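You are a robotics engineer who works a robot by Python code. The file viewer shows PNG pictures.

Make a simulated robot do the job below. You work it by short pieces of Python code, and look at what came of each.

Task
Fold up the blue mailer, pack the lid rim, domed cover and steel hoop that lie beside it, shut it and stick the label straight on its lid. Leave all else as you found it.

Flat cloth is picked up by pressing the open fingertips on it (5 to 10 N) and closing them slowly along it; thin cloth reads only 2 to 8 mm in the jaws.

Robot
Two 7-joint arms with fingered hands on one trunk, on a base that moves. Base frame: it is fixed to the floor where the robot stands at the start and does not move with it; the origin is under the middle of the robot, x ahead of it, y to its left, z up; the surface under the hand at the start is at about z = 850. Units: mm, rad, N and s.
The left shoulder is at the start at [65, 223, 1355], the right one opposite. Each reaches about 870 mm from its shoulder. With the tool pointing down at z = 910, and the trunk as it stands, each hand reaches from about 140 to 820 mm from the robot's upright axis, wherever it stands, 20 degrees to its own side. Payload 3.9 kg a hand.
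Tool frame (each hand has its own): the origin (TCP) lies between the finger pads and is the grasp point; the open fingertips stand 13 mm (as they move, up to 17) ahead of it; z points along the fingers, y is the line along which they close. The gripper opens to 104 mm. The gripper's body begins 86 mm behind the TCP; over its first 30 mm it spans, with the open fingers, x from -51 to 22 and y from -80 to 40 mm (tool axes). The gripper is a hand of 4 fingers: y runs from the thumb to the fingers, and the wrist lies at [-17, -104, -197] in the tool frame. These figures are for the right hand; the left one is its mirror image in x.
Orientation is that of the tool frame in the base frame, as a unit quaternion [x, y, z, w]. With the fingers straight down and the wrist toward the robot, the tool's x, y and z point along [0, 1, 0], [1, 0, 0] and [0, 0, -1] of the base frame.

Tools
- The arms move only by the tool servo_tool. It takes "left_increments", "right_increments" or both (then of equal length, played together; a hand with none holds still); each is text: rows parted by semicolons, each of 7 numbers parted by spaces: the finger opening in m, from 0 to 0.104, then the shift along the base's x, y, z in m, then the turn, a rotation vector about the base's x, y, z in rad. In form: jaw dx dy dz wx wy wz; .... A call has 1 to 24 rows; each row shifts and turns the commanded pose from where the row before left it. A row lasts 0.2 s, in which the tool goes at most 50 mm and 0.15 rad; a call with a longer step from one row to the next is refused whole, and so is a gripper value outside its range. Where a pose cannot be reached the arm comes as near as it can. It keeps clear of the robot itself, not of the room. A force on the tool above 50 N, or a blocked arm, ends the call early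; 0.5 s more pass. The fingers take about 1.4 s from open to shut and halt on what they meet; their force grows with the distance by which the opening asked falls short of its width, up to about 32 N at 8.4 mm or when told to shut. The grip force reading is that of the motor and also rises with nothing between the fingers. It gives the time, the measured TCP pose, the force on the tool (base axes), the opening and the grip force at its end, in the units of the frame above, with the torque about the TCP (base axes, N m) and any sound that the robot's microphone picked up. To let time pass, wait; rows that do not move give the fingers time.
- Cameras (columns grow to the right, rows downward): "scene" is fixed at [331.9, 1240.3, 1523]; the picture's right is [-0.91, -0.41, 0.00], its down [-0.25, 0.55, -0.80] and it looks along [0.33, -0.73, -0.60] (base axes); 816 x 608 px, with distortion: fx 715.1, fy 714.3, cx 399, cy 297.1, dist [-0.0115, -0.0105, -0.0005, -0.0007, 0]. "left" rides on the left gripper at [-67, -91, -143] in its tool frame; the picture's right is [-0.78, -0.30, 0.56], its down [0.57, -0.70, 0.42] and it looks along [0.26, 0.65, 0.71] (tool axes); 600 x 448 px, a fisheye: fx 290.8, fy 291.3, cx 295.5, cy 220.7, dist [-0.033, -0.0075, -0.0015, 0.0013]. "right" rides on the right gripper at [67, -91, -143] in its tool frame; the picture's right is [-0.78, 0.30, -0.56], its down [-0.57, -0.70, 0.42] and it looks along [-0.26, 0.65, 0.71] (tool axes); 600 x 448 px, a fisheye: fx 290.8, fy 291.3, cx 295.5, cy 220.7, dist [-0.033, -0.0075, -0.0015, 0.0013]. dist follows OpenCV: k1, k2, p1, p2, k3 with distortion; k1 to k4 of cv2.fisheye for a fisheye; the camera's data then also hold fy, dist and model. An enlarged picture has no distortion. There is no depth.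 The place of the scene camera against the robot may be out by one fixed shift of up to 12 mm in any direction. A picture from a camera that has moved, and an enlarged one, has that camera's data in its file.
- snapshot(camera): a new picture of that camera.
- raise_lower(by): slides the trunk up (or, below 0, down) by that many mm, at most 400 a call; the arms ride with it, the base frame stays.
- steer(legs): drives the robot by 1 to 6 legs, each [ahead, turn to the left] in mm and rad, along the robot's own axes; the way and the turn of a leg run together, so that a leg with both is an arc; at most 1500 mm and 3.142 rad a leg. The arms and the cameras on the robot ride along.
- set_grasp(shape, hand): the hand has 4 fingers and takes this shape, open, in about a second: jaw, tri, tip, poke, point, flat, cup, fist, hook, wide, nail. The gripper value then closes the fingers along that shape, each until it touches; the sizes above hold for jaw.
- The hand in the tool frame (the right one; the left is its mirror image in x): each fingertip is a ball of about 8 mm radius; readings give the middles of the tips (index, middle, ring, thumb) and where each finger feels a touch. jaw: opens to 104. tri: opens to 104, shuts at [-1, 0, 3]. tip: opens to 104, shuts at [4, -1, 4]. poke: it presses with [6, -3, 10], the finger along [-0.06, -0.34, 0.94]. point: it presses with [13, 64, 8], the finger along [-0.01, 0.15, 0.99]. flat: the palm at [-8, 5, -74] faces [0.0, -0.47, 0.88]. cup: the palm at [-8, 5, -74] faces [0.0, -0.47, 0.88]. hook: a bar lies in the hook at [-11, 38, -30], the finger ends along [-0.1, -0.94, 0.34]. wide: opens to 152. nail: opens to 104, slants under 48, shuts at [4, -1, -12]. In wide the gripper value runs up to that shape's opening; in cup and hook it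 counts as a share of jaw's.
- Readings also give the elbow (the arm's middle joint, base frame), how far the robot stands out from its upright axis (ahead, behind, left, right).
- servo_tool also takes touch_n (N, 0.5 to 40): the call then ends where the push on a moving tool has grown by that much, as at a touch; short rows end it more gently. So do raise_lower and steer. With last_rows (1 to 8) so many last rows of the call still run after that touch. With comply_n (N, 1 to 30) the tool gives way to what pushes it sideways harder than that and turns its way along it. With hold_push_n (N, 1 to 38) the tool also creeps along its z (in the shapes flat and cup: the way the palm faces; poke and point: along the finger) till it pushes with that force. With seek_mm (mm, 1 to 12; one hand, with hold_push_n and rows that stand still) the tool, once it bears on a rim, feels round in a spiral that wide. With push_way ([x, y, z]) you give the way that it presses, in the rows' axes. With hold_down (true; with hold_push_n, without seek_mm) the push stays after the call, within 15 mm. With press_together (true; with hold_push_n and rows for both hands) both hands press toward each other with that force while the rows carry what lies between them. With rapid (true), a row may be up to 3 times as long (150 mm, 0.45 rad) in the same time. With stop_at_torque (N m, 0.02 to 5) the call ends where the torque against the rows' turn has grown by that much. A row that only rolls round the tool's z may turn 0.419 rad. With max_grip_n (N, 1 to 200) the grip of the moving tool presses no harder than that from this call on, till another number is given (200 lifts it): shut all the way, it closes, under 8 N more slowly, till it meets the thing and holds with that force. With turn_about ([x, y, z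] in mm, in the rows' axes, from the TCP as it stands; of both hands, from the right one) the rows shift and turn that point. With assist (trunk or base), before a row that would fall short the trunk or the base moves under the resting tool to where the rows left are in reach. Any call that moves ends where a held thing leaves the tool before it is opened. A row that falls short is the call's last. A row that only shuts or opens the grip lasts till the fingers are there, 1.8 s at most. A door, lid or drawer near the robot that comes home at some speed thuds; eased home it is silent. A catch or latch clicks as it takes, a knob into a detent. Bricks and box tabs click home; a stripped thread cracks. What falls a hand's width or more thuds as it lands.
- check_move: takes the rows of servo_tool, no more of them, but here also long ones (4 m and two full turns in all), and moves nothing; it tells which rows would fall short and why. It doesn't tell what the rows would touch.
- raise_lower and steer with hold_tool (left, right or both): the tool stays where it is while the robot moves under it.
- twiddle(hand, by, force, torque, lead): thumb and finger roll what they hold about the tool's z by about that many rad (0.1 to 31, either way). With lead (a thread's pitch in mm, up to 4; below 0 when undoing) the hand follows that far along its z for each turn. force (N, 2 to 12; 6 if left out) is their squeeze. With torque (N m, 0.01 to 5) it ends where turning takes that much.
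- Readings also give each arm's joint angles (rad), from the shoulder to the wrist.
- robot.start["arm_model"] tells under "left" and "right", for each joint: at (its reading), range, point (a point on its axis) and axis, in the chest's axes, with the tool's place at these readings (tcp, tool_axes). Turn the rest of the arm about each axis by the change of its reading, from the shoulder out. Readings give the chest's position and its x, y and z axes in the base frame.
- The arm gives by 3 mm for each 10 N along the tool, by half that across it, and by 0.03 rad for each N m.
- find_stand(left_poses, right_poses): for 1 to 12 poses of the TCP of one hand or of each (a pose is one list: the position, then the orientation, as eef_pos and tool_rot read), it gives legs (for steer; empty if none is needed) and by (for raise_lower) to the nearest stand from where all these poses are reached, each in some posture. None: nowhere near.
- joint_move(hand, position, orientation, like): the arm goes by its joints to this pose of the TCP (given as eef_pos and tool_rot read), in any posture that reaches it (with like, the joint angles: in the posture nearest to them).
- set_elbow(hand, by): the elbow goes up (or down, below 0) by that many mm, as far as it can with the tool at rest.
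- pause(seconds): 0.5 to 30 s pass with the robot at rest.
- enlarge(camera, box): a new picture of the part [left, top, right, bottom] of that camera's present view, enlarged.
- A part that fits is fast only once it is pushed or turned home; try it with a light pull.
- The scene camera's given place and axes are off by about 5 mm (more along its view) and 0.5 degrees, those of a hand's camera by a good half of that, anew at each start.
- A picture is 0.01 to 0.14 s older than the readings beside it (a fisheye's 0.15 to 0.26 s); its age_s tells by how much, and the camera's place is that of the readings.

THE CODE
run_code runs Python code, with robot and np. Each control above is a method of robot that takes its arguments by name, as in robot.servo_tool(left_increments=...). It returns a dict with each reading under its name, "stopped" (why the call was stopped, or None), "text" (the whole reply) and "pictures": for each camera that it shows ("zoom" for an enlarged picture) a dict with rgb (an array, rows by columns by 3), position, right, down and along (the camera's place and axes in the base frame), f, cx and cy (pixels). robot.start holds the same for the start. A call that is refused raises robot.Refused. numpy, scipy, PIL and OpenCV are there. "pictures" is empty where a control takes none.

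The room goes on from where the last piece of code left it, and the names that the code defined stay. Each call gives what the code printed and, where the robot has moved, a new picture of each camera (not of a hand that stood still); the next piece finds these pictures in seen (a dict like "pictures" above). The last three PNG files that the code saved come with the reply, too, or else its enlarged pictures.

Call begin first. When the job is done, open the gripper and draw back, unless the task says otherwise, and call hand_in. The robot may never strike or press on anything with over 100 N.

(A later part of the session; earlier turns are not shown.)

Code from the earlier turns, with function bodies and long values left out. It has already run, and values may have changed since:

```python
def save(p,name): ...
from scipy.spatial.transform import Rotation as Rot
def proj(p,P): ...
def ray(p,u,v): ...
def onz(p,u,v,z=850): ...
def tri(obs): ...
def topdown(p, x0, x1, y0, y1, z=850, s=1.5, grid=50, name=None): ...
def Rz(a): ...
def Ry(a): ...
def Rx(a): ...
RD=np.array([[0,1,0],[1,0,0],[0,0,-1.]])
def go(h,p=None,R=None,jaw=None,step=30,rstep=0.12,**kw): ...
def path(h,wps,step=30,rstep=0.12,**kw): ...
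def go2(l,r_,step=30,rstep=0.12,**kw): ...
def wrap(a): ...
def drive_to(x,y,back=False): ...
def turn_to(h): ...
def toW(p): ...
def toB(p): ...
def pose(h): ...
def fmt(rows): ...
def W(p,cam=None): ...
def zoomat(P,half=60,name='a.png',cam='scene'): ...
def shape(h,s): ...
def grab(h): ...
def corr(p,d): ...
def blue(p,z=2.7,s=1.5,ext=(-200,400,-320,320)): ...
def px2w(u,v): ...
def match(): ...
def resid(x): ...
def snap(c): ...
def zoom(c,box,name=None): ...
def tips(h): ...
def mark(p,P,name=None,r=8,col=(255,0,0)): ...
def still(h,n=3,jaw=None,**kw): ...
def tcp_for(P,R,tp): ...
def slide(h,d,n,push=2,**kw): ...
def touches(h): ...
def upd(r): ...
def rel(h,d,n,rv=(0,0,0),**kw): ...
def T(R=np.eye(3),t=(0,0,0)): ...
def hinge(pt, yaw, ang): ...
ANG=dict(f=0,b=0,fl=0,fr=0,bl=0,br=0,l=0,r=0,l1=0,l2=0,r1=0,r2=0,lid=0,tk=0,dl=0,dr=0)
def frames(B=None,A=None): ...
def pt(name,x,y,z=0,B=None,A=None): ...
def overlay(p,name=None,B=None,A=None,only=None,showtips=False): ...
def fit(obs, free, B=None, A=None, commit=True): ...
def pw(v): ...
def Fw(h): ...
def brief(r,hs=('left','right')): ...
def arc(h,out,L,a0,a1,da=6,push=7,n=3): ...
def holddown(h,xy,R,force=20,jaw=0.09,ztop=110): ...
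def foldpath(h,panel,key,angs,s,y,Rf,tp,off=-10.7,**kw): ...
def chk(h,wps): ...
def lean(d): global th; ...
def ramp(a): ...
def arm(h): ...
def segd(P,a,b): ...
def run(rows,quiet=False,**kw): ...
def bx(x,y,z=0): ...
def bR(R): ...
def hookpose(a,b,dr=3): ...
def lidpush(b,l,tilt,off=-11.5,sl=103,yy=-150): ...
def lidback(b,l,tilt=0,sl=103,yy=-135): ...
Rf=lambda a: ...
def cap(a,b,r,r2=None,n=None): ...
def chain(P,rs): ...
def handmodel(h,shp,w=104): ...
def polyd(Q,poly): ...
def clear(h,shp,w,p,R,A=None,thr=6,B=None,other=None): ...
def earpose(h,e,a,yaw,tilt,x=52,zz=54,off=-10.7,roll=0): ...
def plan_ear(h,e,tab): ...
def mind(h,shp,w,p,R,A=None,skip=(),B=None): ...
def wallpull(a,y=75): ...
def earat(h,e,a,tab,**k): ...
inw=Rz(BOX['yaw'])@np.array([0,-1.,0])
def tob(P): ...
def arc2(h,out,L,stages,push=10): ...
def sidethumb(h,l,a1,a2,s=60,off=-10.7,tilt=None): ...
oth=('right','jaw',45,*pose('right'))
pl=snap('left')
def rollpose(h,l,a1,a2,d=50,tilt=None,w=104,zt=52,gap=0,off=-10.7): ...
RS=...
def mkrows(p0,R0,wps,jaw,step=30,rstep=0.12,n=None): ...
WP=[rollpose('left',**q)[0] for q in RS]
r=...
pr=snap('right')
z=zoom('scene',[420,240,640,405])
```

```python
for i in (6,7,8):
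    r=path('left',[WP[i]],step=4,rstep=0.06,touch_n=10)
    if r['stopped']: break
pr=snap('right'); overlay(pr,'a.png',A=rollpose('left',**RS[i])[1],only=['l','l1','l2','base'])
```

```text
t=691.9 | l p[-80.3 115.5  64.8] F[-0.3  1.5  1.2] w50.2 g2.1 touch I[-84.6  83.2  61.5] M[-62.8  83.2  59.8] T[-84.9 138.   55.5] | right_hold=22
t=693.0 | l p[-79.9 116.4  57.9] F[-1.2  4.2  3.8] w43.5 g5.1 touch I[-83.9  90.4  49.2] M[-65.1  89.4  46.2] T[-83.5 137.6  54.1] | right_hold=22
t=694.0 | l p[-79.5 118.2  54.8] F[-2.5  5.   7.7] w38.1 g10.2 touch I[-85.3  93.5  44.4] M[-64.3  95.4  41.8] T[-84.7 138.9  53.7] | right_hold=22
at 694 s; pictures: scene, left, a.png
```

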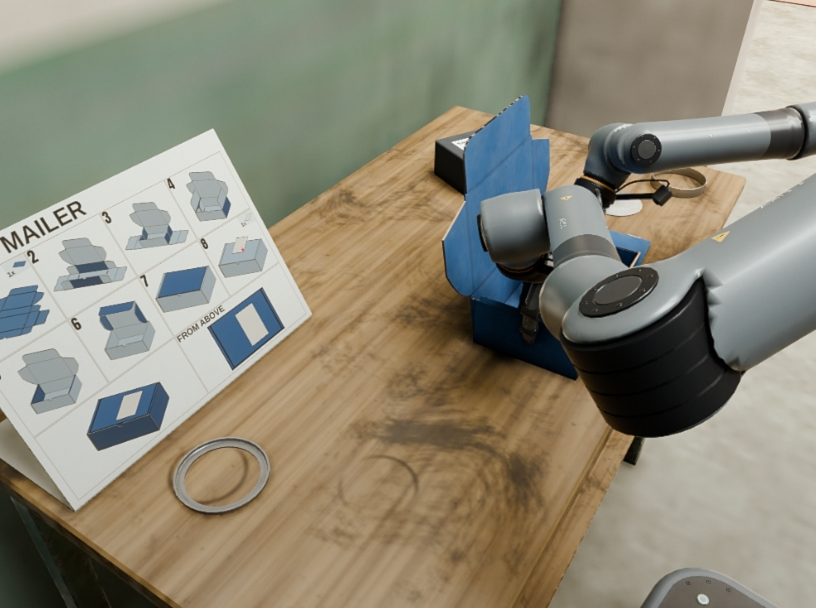

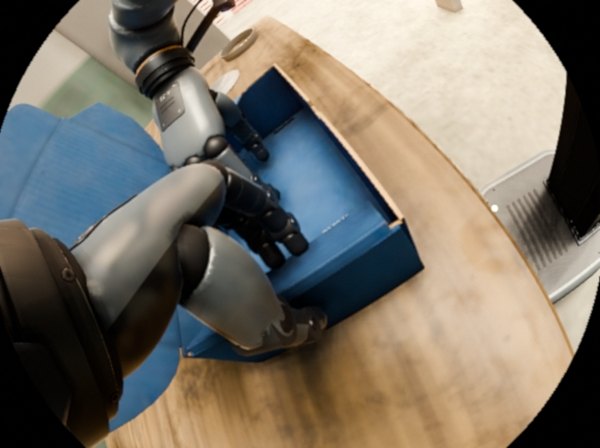

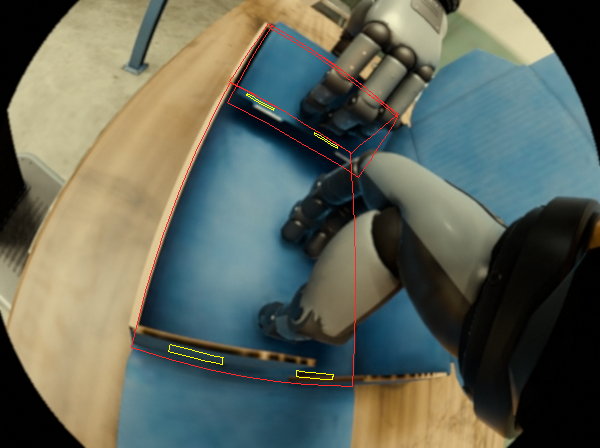

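```python
r=path('left',[(WP[9][0]-inw*1.5+[0,0,3],WP[9][1],WP[9][2])],step=3,rstep=0.05,touch_n=12)
pr=snap('right'); overlay(pr,'a.png',A=rollpose('left',**RS[9])[1],only=['l','l1','l2','base'])
if not r['stopped']:
    r=path('left',[(WP[10][0]-inw*1+[0,0,4],WP[10][1],0.019)],step=2,rstep=0.05,touch_n=12)
    r=still('left',3,jaw=0.010)
zr=zoom('right',[220,0,420,200],'b.png')
```

```text
t=695.6 STOP:stopped in row 4 (left hand): the force on the tool changed by as much as was asked; the commanded p | l p[-79.1 118.5  54.7] F[-3.8  2.6  4.8] w34.9 g18.1 touch I[-86.2  95.2  44.7] M[-64.6  96.9  41.3] R[-41.1 105.4  45.8] T[-81.3 136.6  54. ] | right_hold=22
at 696 s; pictures: scene, left, a.png, b.png
```

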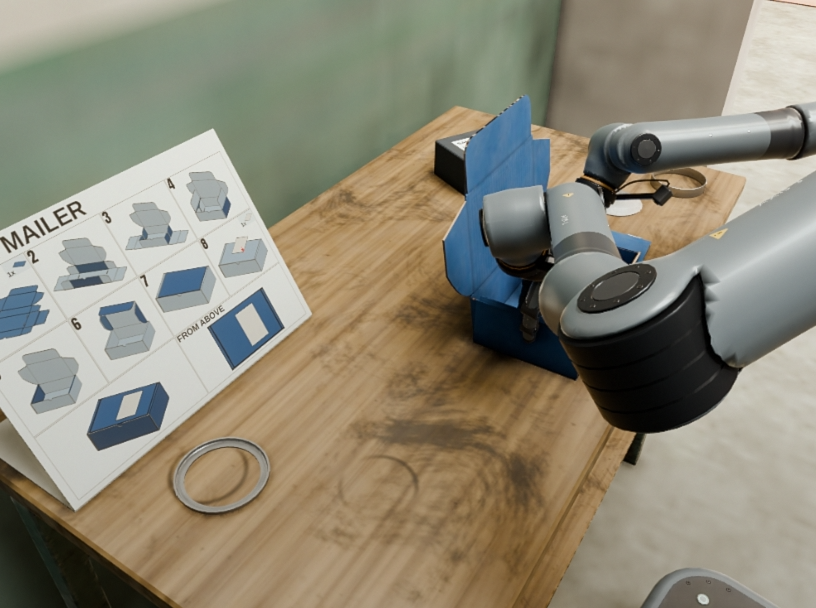

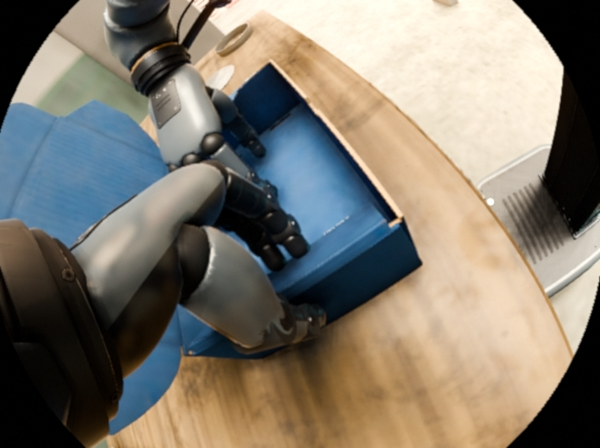

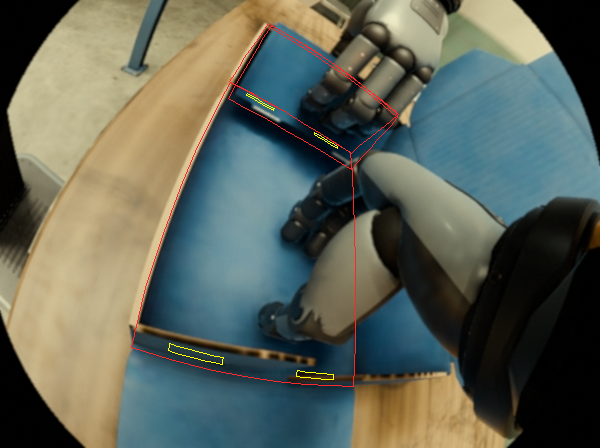

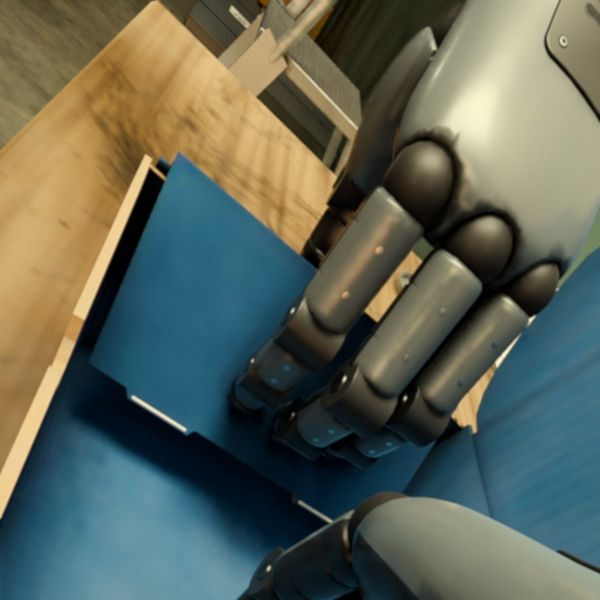

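```python
zl=zoom('left',[310,160,450,300],'a.png')
zr=zoom('right',[215,0,325,130],'b.png')
z=zoom('scene',[440,250,576,352],'c.png')
print([tob(t) for t in touches('left')])
```

```text
[array([-16. ,  82.3,  44.7]), array([ 5.6, 79.9, 41.3]), array([30.2, 83.9, 45.8]), array([ -3.5, 122. ,  54. ])]
at 696 s; pictures: a.png, b.png, c.png
```

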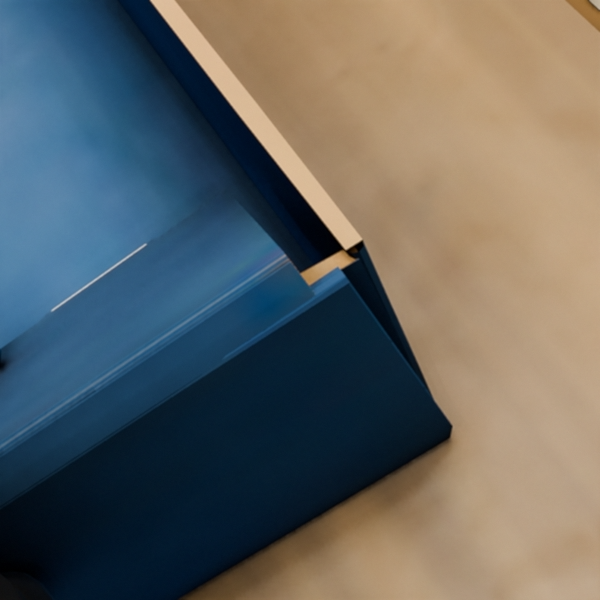

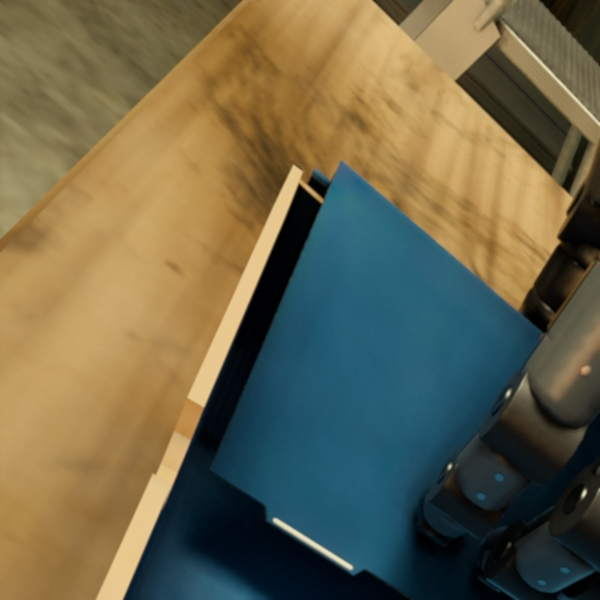

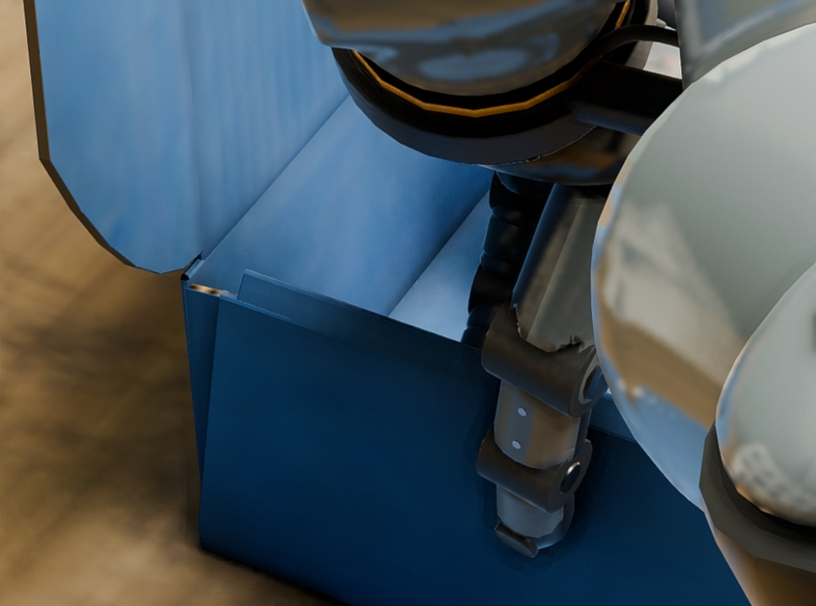

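```python
r=path('left',[WP[7],WP[6],WP[5],WP[4],WP[3],WP[2]],step=10,quiet=True)
rel('left',-inw*45+[0,0,30],4,quiet=True)
go('left',bx(0,260,200),bR(Rz(-30)@RD),jaw=0.06,quiet=True)
z=zoom('scene',[420,180,700,390]); overlay(z,'b.png',A={'l':55,'l1':40,'l2':50})
pr=snap('right'); overlay(pr,'a.png',A={'l':55,'l1':40,'l2':50})
```

```text
at 703 s; pictures: scene, left, b.png, a.png
```

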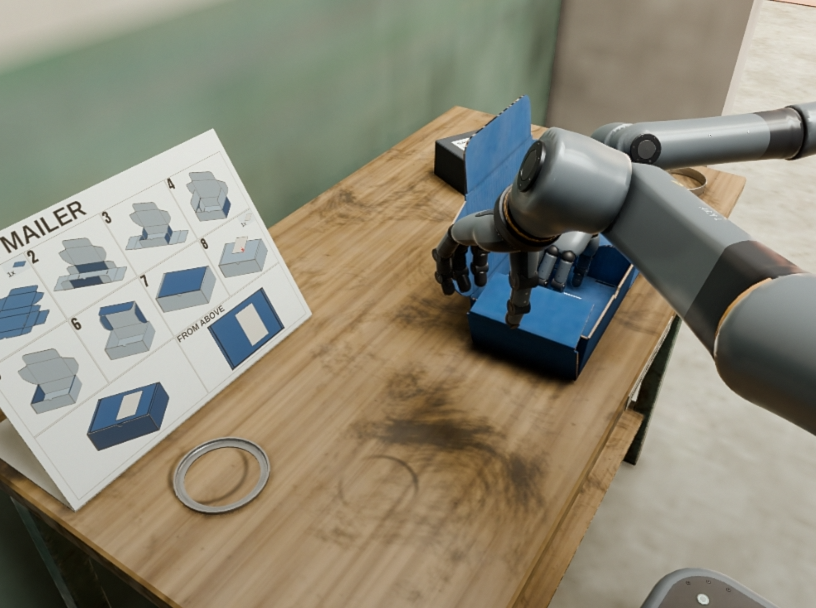

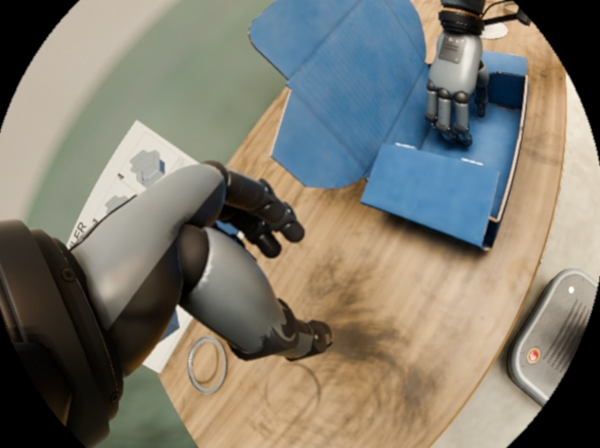

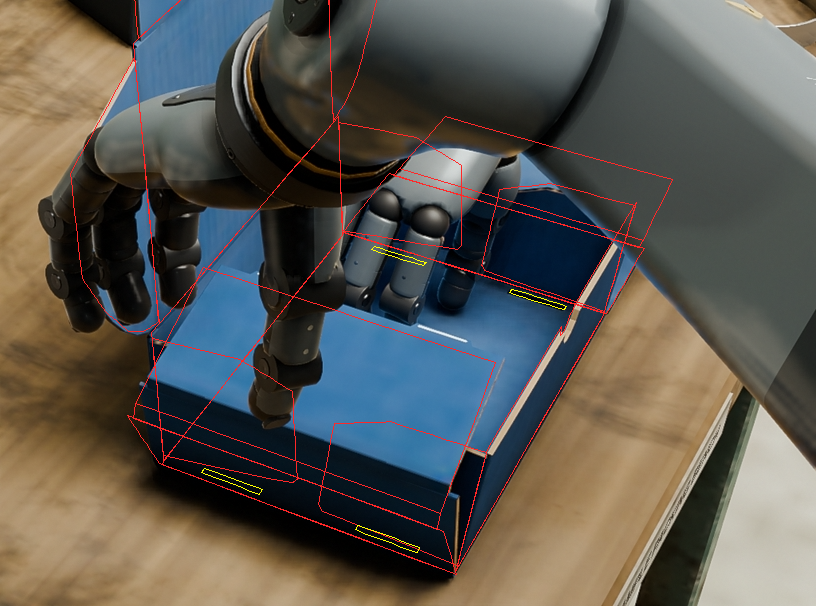

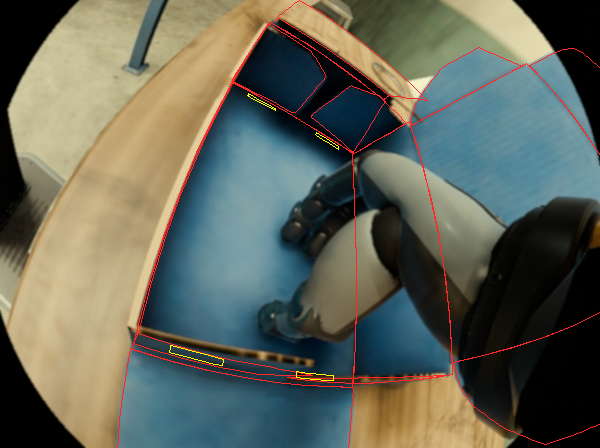

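```python
ANG.update(l=68,l1=50,l2=55)
MTl=np.array([10.6,38.1,3.5])
def lidpushL(b,l,tilt=0,off=-11.5,sl=103,yy=150,yaw=0):
    R=bR(Rz(yaw)@Ry(tilt)@RD); return (tcp_for(pt('lid',sl,yy,off,A={'b':b,'lid':l}),R,MTl),R)
wa=lidpushL(78,-2,yy=225); wb=lidpushL(78,-2)
for w in(wa,wb,lidpushL(92,8)): print(tob(w[0]),clear('left','jaw',60,*w,thr=8,other=oth))
go('left',*wa,quiet=True); go('left',*wb,touch_n=2,quiet=True)
r=path('left',[lidpushL(85,2),lidpushL(90,5),lidpushL(92,9)],step=6,touch_n=3); still('left',4)
pr=snap('right'); overlay(pr,'a.png',A={'b':91,'lid':9},only=['b','bl','br','base'])
z=zoom('scene',[420,180,700,390]); overlay(z,'b.png',A={'b':91,'lid':9},only=['b','bl','br','lid','dl'])
```

```text
[ 89.9 214.4 178.2] 
[ 89.9 139.4 178.2] 
[ 28.7 139.4 186.1] 
t=711.0 | l p[-54.3 159.7 184.5] F[ 3.  -0.2 -0.8] w61.0 g0.1 touch I[-19.8 155.3 180. ] M[-25.1 177.2 179.7] R[-30.  198.2 182.3] | right_hold=22
t=712.2 | l p[-54.2 159.7 184.4] F[ 2.6  0.8 -0.8] w60.3 g0.0 touch I[-20.3 155.9 179.2] M[-25.7 176.5 178.5] | right_hold=22
at 712 s; pictures: scene, left, a.png, b.png
```

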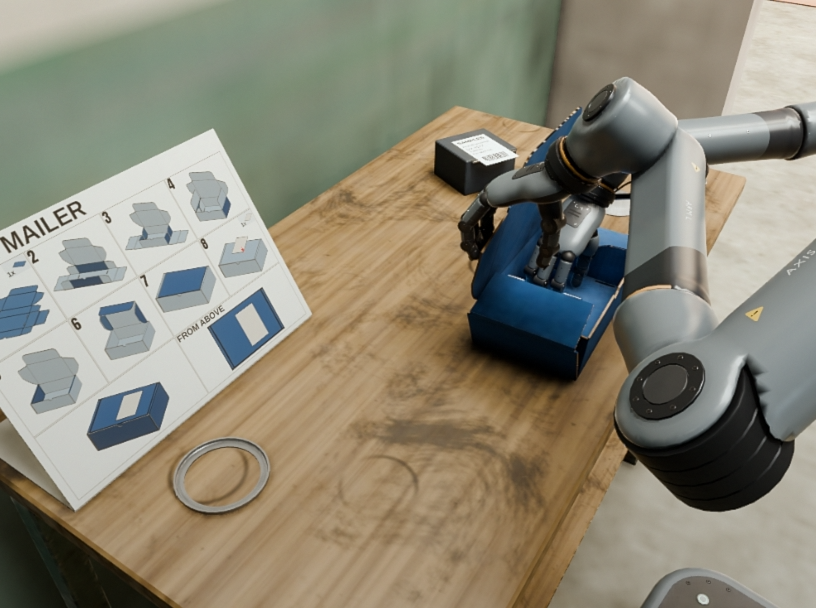

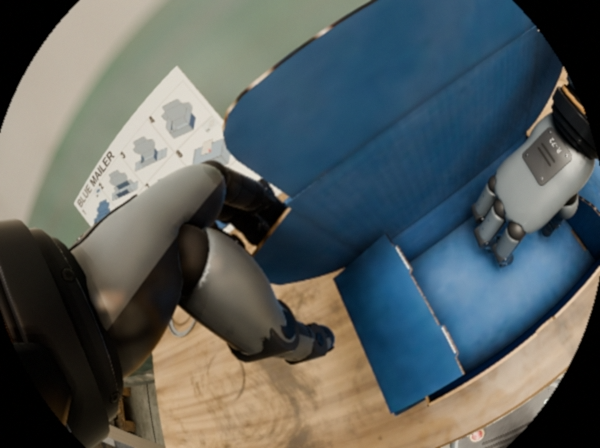

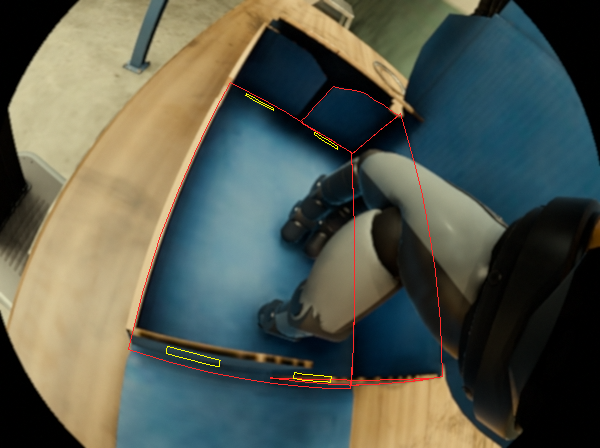

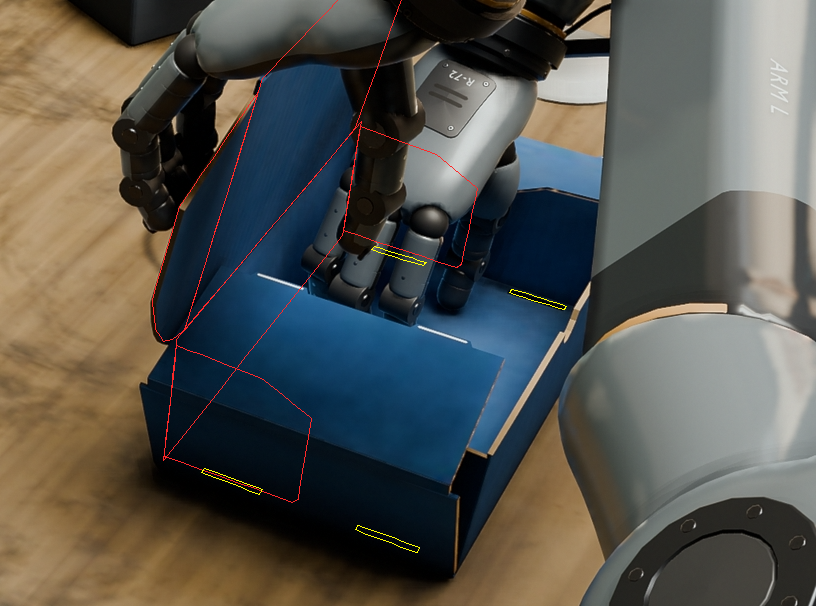

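```python
r=path('left',[lidpushL(88,4),lidpushL(84,1),lidpushL(78,-2)],step=5,quiet=True)
go('left',*lidpushL(78,-2,yy=235),quiet=True)
pr=snap('right'); overlay(pr,'a.png',A={'b':88,'lid':0},only=['b','bl','br','base'])
go('left',bx(0,300,200),bR(Rz(-50)@RD),quiet=True)
z=zoom('scene',[420,80,700,390]); overlay(z,'b.png',A={'b':88,'lid':0},only=['b','bl','br','lid','dl'])
```

```text
at 718 s; pictures: scene, left, a.png, b.png
```

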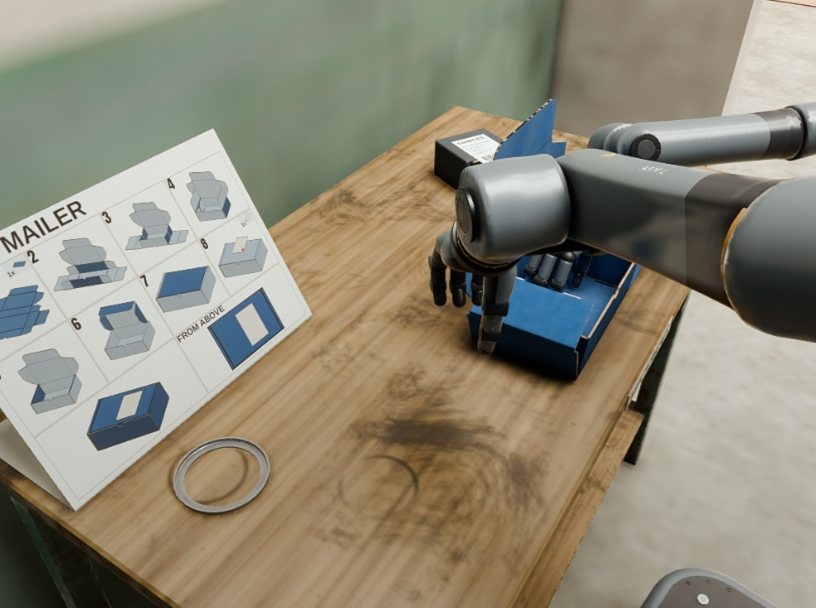

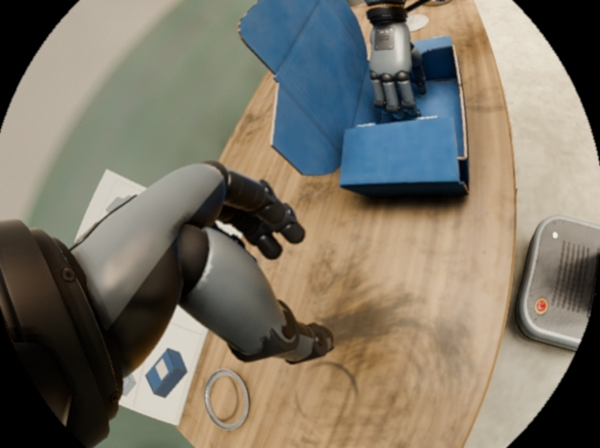

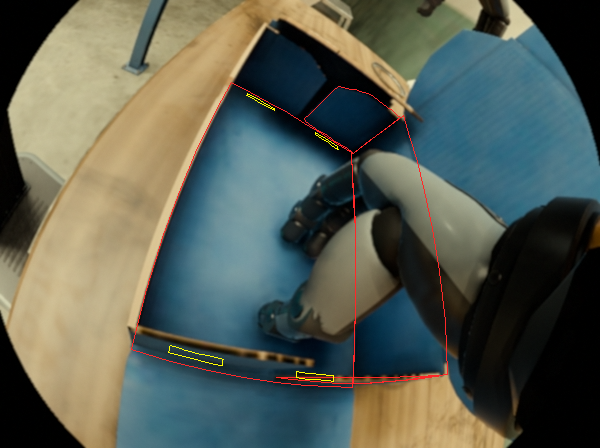

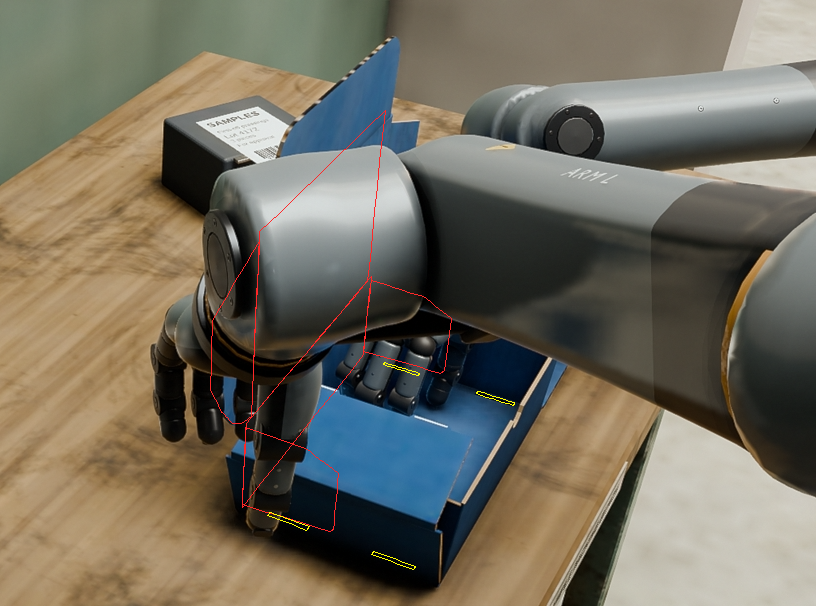

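```python
ANG.update(b=88.5,lid=2)
w4=WP[4]
go('left',w4[0]-inw*60+[0,0,40],w4[1],jaw=0.09,quiet=True)
go('left',w4[0]-inw*8+[0,0,0],w4[1],jaw=0.09,touch_n=4)
r=path('left',[WP[5]],step=5,rstep=0.08,touch_n=8)
for i in (6,7,8):
    r=path('left',[WP[i]],step=4,rstep=0.06,touch_n=10)
    if r['stopped']: break
zr=zoom('right',[220,0,420,200],'b.png'); z=zoom('scene',[440,250,576,352],'c.png')
```

```text
t=723.7 | l p[-83.2 128.6  76.3] F[ 0.2 -0.4 -0.2] w89.5 g0.0 | right_hold=22
t=724.8 | l p[-80.7 116.8  70.6] F[-1.4  4.3 -0.4] w73.3 g17.6 touch I[-86.5  83.5  96.5] R[-39.1  88.3  94.6] T[-87.1 151.   52.5] | right_hold=22
t=726.0 | l p[-79.8 113.9  64.2] F[-2.   3.  -0.1] w64.3 g18.0 touch I[-83.6  77.9  84.1] R[-39.3  83.1  80.6] T[-86.  147.9  54.4] | right_hold=22
t=727.1 | l p[-78.8 114.   58.2] F[-1.9  2.4 -0.5] w60.0 g17.7 touch I[-82.8  74.2  72.8] R[-37.8  81.3  68.2] T[-85.4 145.9  55. ] | right_hold=22
t=728.2 | l p[-80.9 116.1  54.4] F[-1.5  1.8  2.4] w58.9 g18.2 touch I[-84.2  76.8  65.9] R[-39.4  83.   61.9] T[-88.1 149.1  79.2] | right_hold=22
at 728 s; pictures: scene, left, b.png, c.png
```

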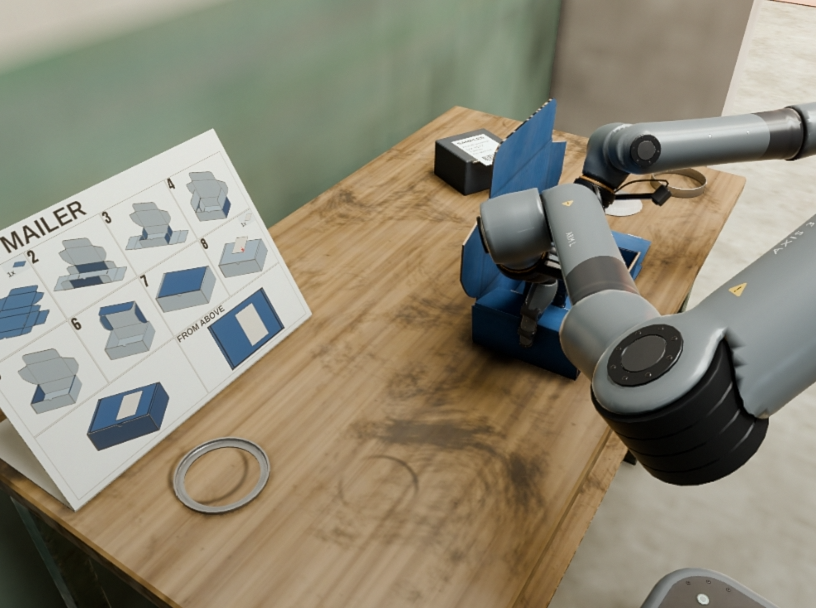

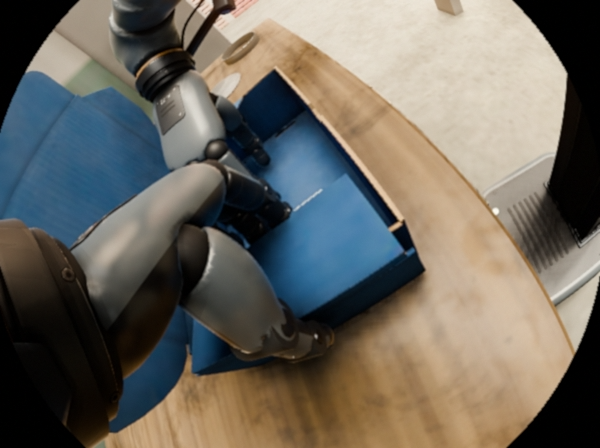

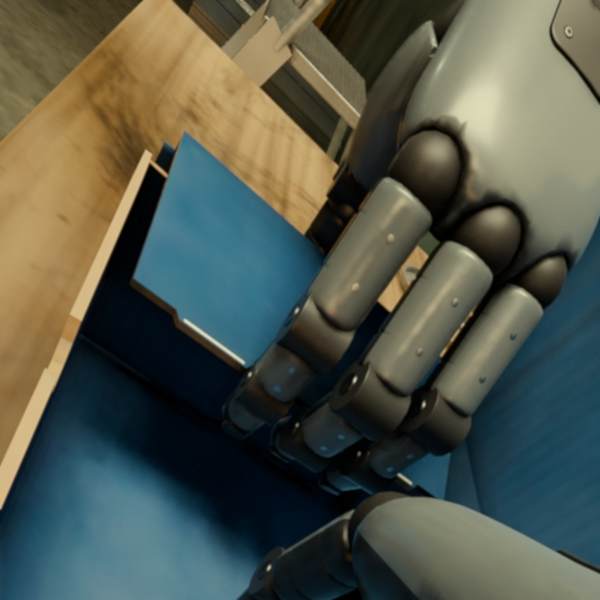

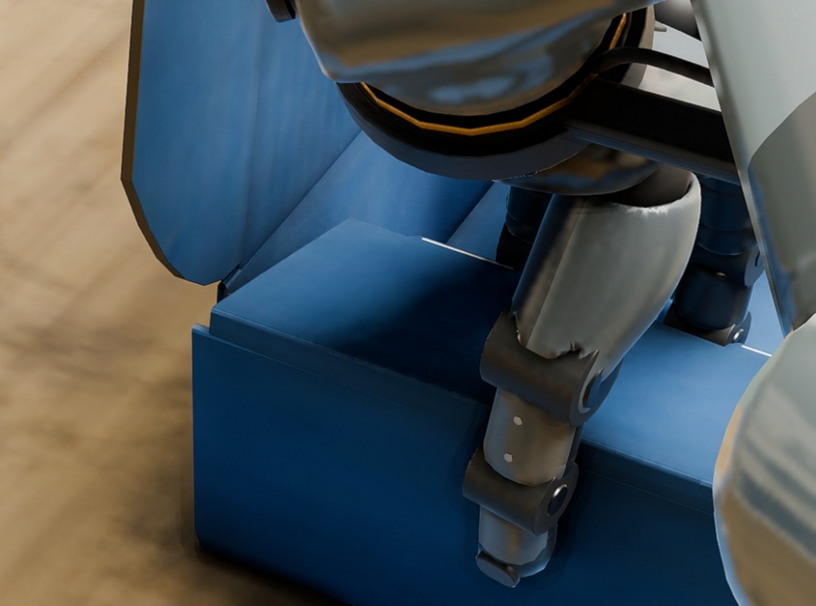

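```python
still('left',3,jaw=0.085,quiet=True)
go('left',pose('left')[0]+[0,0,30],quiet=True)
w,A,t,ww=rollpose('left',90,52,10,d=42,gap=22); print(t,ww)
go('left',w[0]+[0,0,10],w[1],jaw=0.09,quiet=True)
w,A,t,ww=rollpose('left',90,52,10,d=42,gap=1); print(t,ww,tob(w[0]))
r=go('left',*w,step=5,touch_n=5)
zr=zoom('right',[220,0,420,200],'b.png'); pl=snap('left'); save(pl,'a.png')
```

```text
-37.78474774562699 74.41744182752167
-47.67182621700325 58.93367009634919 [ -6.  109.1  84.8]
t=734.6 | l p[-82.4 123.4  82.7] F[-0.3  0.9  0.8] w65.8 g5.6 touch T[-85.1 138.9  51.9] | right_hold=22
at 735 s; pictures: scene, left, b.png, a.png
```

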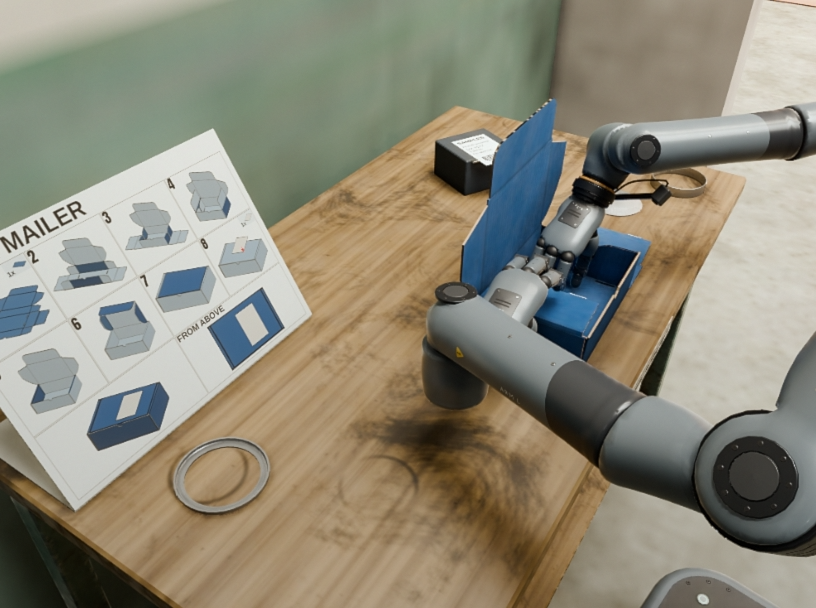

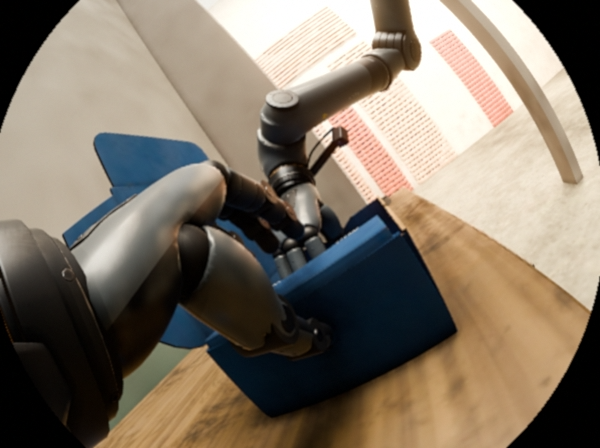

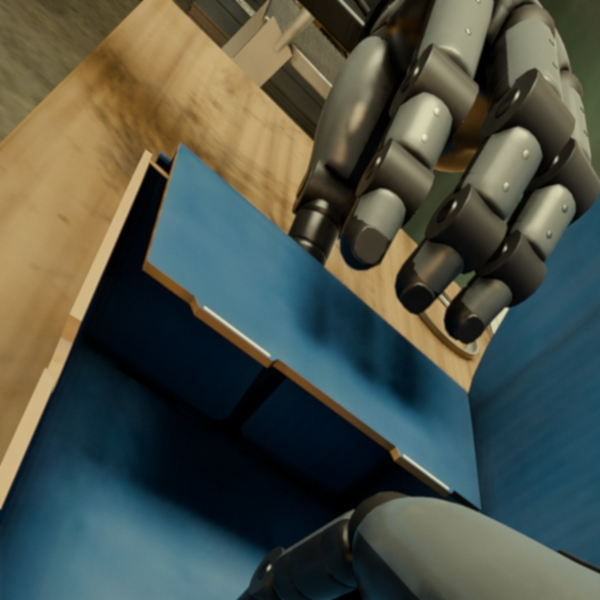

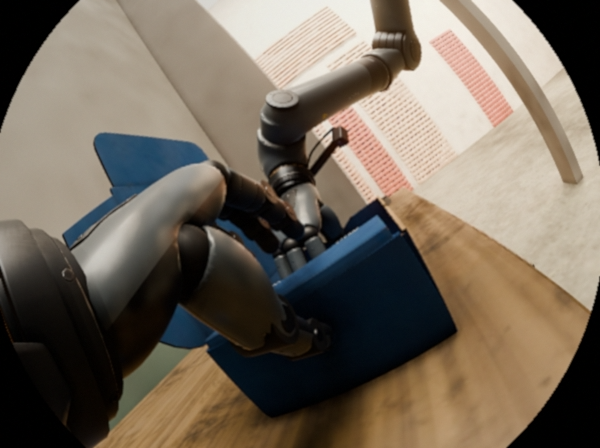

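```python
RS2=[dict(l=90,a1=60,a2=25,d=43,gap=1),dict(l=90,a1=65,a2=40,d=44,gap=1),dict(l=90,a1=72,a2=50,d=44,gap=0.5),dict(l=90,a1=80,a2=58,d=44,zt=48),dict(l=90,a1=85,a2=66,d=44,zt=44)]
for q in RS2:
    w,A,t,ww=rollpose('left',**q)
    r=path('left',[w],step=4,rstep=0.08,touch_n=10)
    if r['stopped']: break
zr=zoom('right',[220,0,420,200],'b.png'); z=zoom('scene',[440,250,576,352],'c.png'); zl=zoom('left',[310,160,450,300],'a.png')
```

```text
t=735.9 | l p[-78.7 118.9  75.6] F[-1.   0.8  0.9] w57.2 g0.0 touch T[-83.6 141.7  53.7] | right_hold=22
t=737.0 | l p[-79.5 113.8  72.1] F[0.8 2.6 0.3] w45.8 g2.4 touch M[-62.1  84.2  70.3] T[-83.6 136.2  58.6] | right_hold=22
t=738.2 | l p[-80.4 114.3  63.5] F[ 0.7 -0.9  1.4] w47.1 g0.1 touch M[-60.5  85.5  55.9] | right_hold=22
t=739.3 | l p[-80.  119.2  54.8] F[-0.9  2.   2.3] w36.5 g3.4 touch I[-86.   97.8  46.8] T[-84.1 137.1  50.8] | right_hold=22
t=740.2 | l p[-80.7 120.6  48.8] F[-0.4  3.6  3.9] w32.5 g3.8 touch I[-86.2 102.9  40.6] T[-82.9 137.4  47.9] | right_hold=22
at 740 s; pictures: scene, left, b.png, c.png, a.png
```

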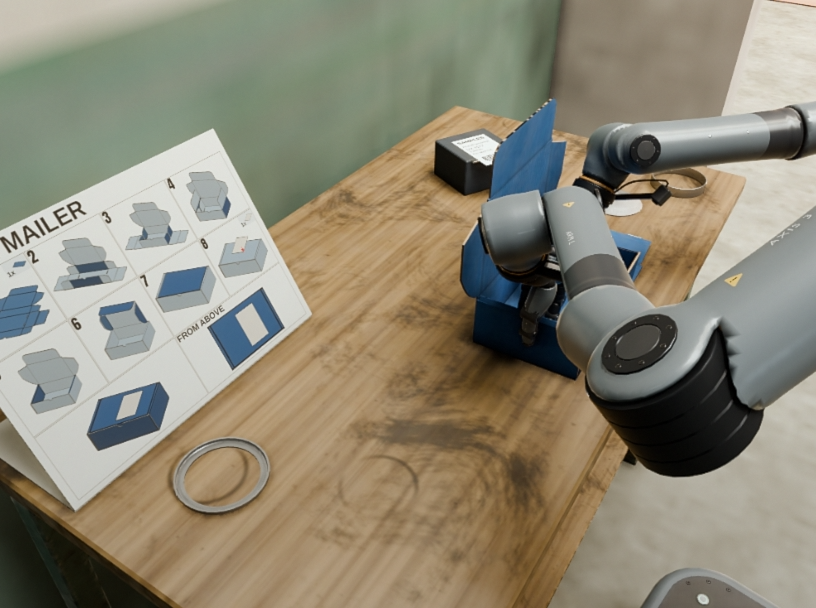

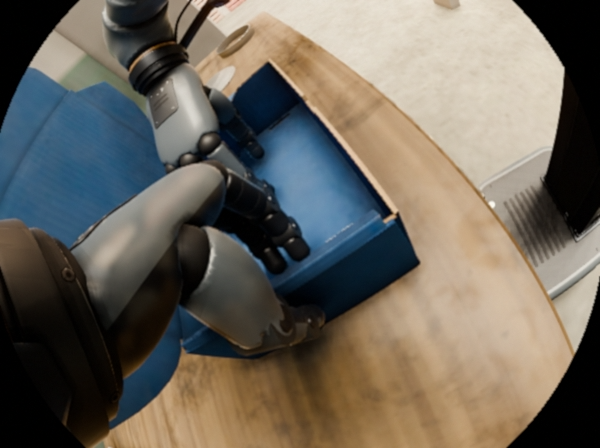

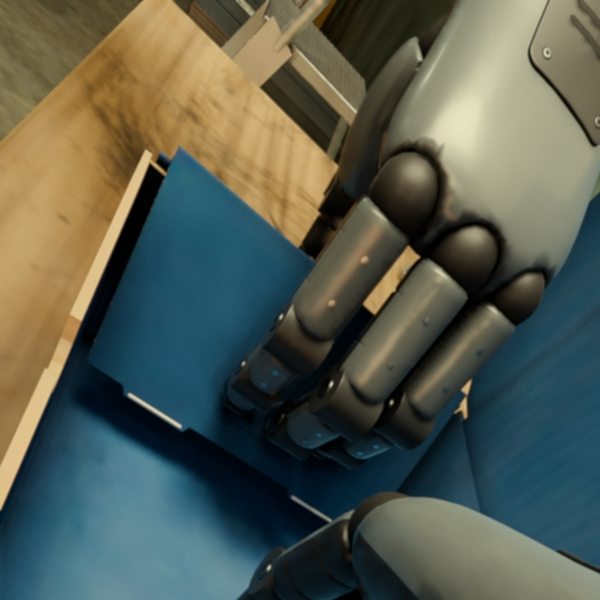

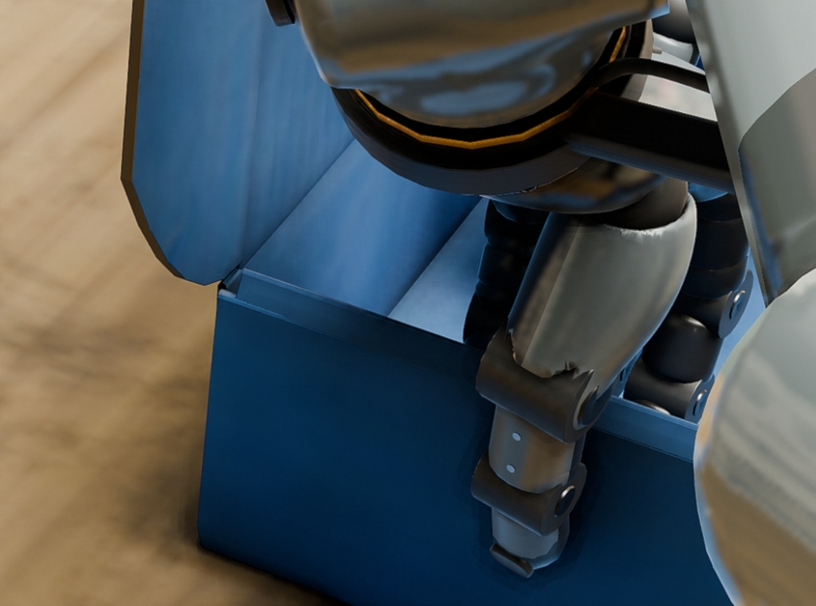

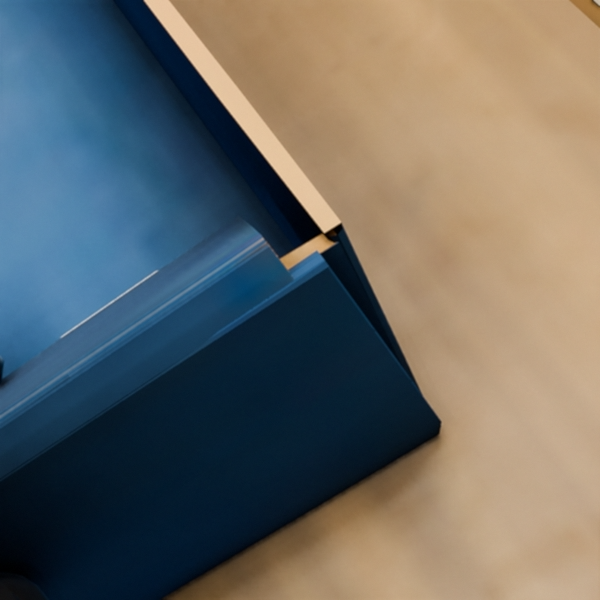

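```python
for q in [dict(l=90,a1=87,a2=72,d=43,zt=42),dict(l=90,a1=88,a2=79,d=42,zt=40),dict(l=90,a1=90,a2=85,d=41,zt=39)]:
    w,A,t,ww=rollpose('left',**q); print(t,ww)
    r=path('left',[(w[0]-inw*1+[0,0,2],w[1],w[2])],step=2,rstep=0.05,touch_n=12)
    if r['stopped']: break
zr=zoom('right',[220,0,420,200],'b.png'); z=zoom('scene',[440,250,576,352],'c.png'); zl=zoom('left',[310,160,450,300],'a.png')
```

```text
6.226434235987213 28.85206437201957
t=741.1 | l p[-81.7 125.   48.1] F[-0.3  4.9  3.7] w27.2 g5.4 touch I[-87.8 112.7  40.5] T[-83.1 137.5  49.1] | right_hold=22
7.610181666961446 23.415698605055972
t=742.1 | l p[-82.8 125.5  46.7] F[0.  6.4 5.1] w23.5 g9.5 touch I[-88.6 115.2  39.8] R[-50.  123.2  43.5] T[-83.  138.2  47.1] | right_hold=22
10.027147372144583 17.95126181863138
t=743.2 | l p[-82.1 126.3  44. ] F[-3.5  4.6  6.6] w19.5 g7.6 touch I[-89.1 117.3  36.7] M[-69.4 120.1  35.6] R[-50.1 125.9  39.6] T[-83.7 136.9  44.4] | right_hold=22
at 743 s; pictures: scene, left, b.png, c.png, a.png
```

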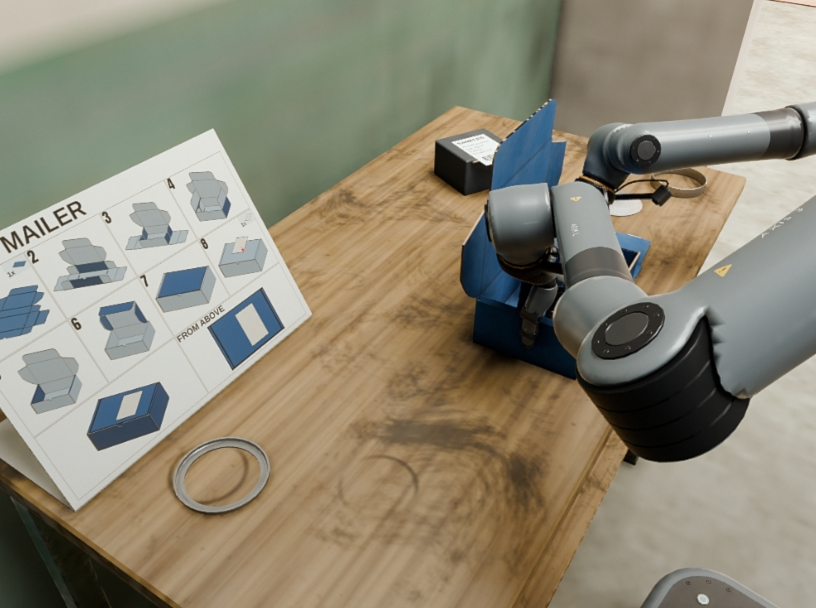

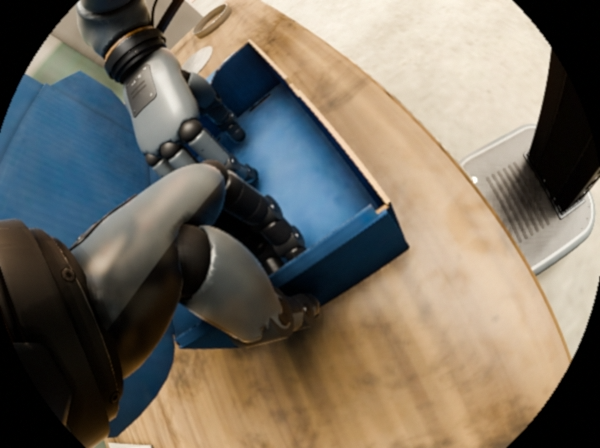

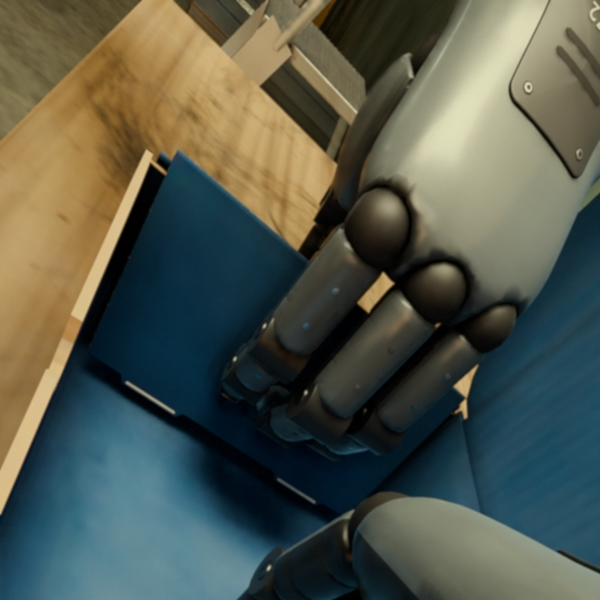

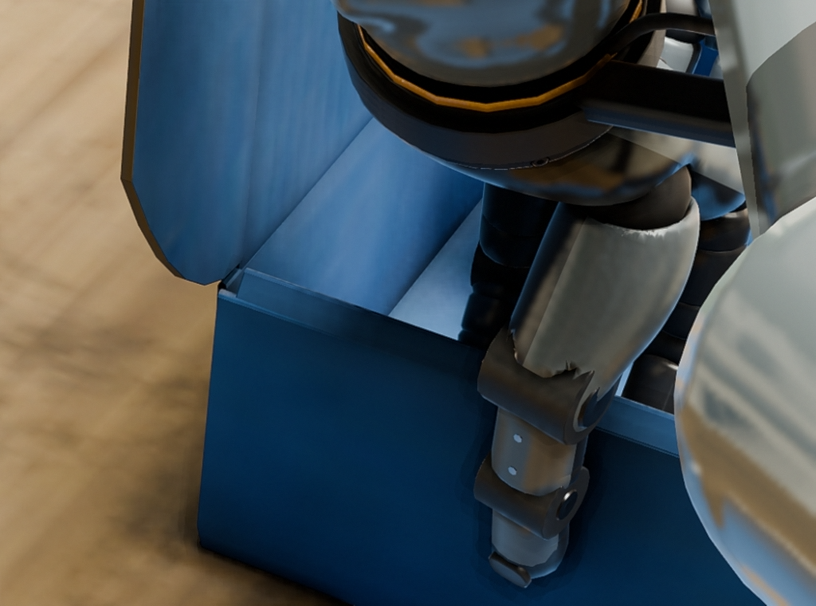

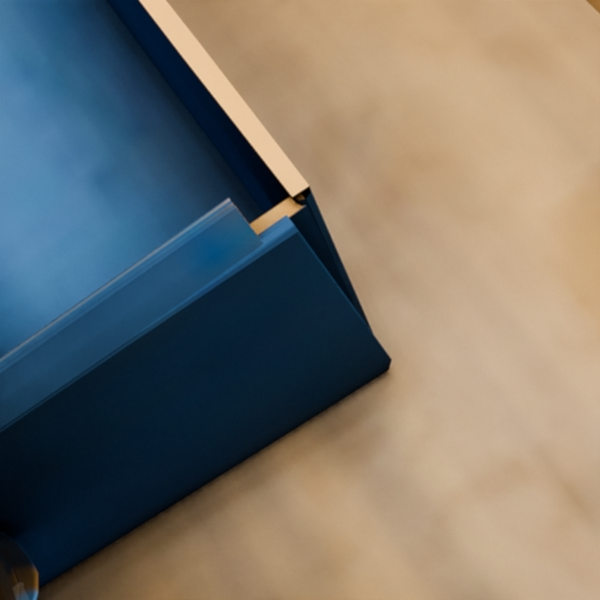

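```python
rel('left',-inw*2+[0,0,0],1,quiet=True)
r=still('left',3,jaw=0.012)
r=still('left',4,jaw=0.0,max_grip_n=22)
zr=zoom('right',[220,0,420,200],'b.png'); z=zoom('scene',[440,250,576,352],'c.png'); zl=zoom('left',[310,160,450,300],'a.png')
```

```text
t=744.8 | l p[-83.6 129.3  42.7] F[-0.2  2.9  3. ] w18.0 g18.0 touch I[-90.5 120.2  36. ] M[-71.  124.1  36. ] R[-52.  128.8  39.6] T[-84.  138.4  44.2] | right_hold=22
t=746.1 | l p[-83.7 129.7  43. ] F[-0.7  4.2  2.6] w13.9 g21.7 touch I[-90.7 121.3  36.9] M[-72.5 125.2  36.2] R[-52.  128.3  40.3] T[-84.  137.4  43.9] | right_hold=22
at 746 s; pictures: scene, left, b.png, c.png, a.png
```

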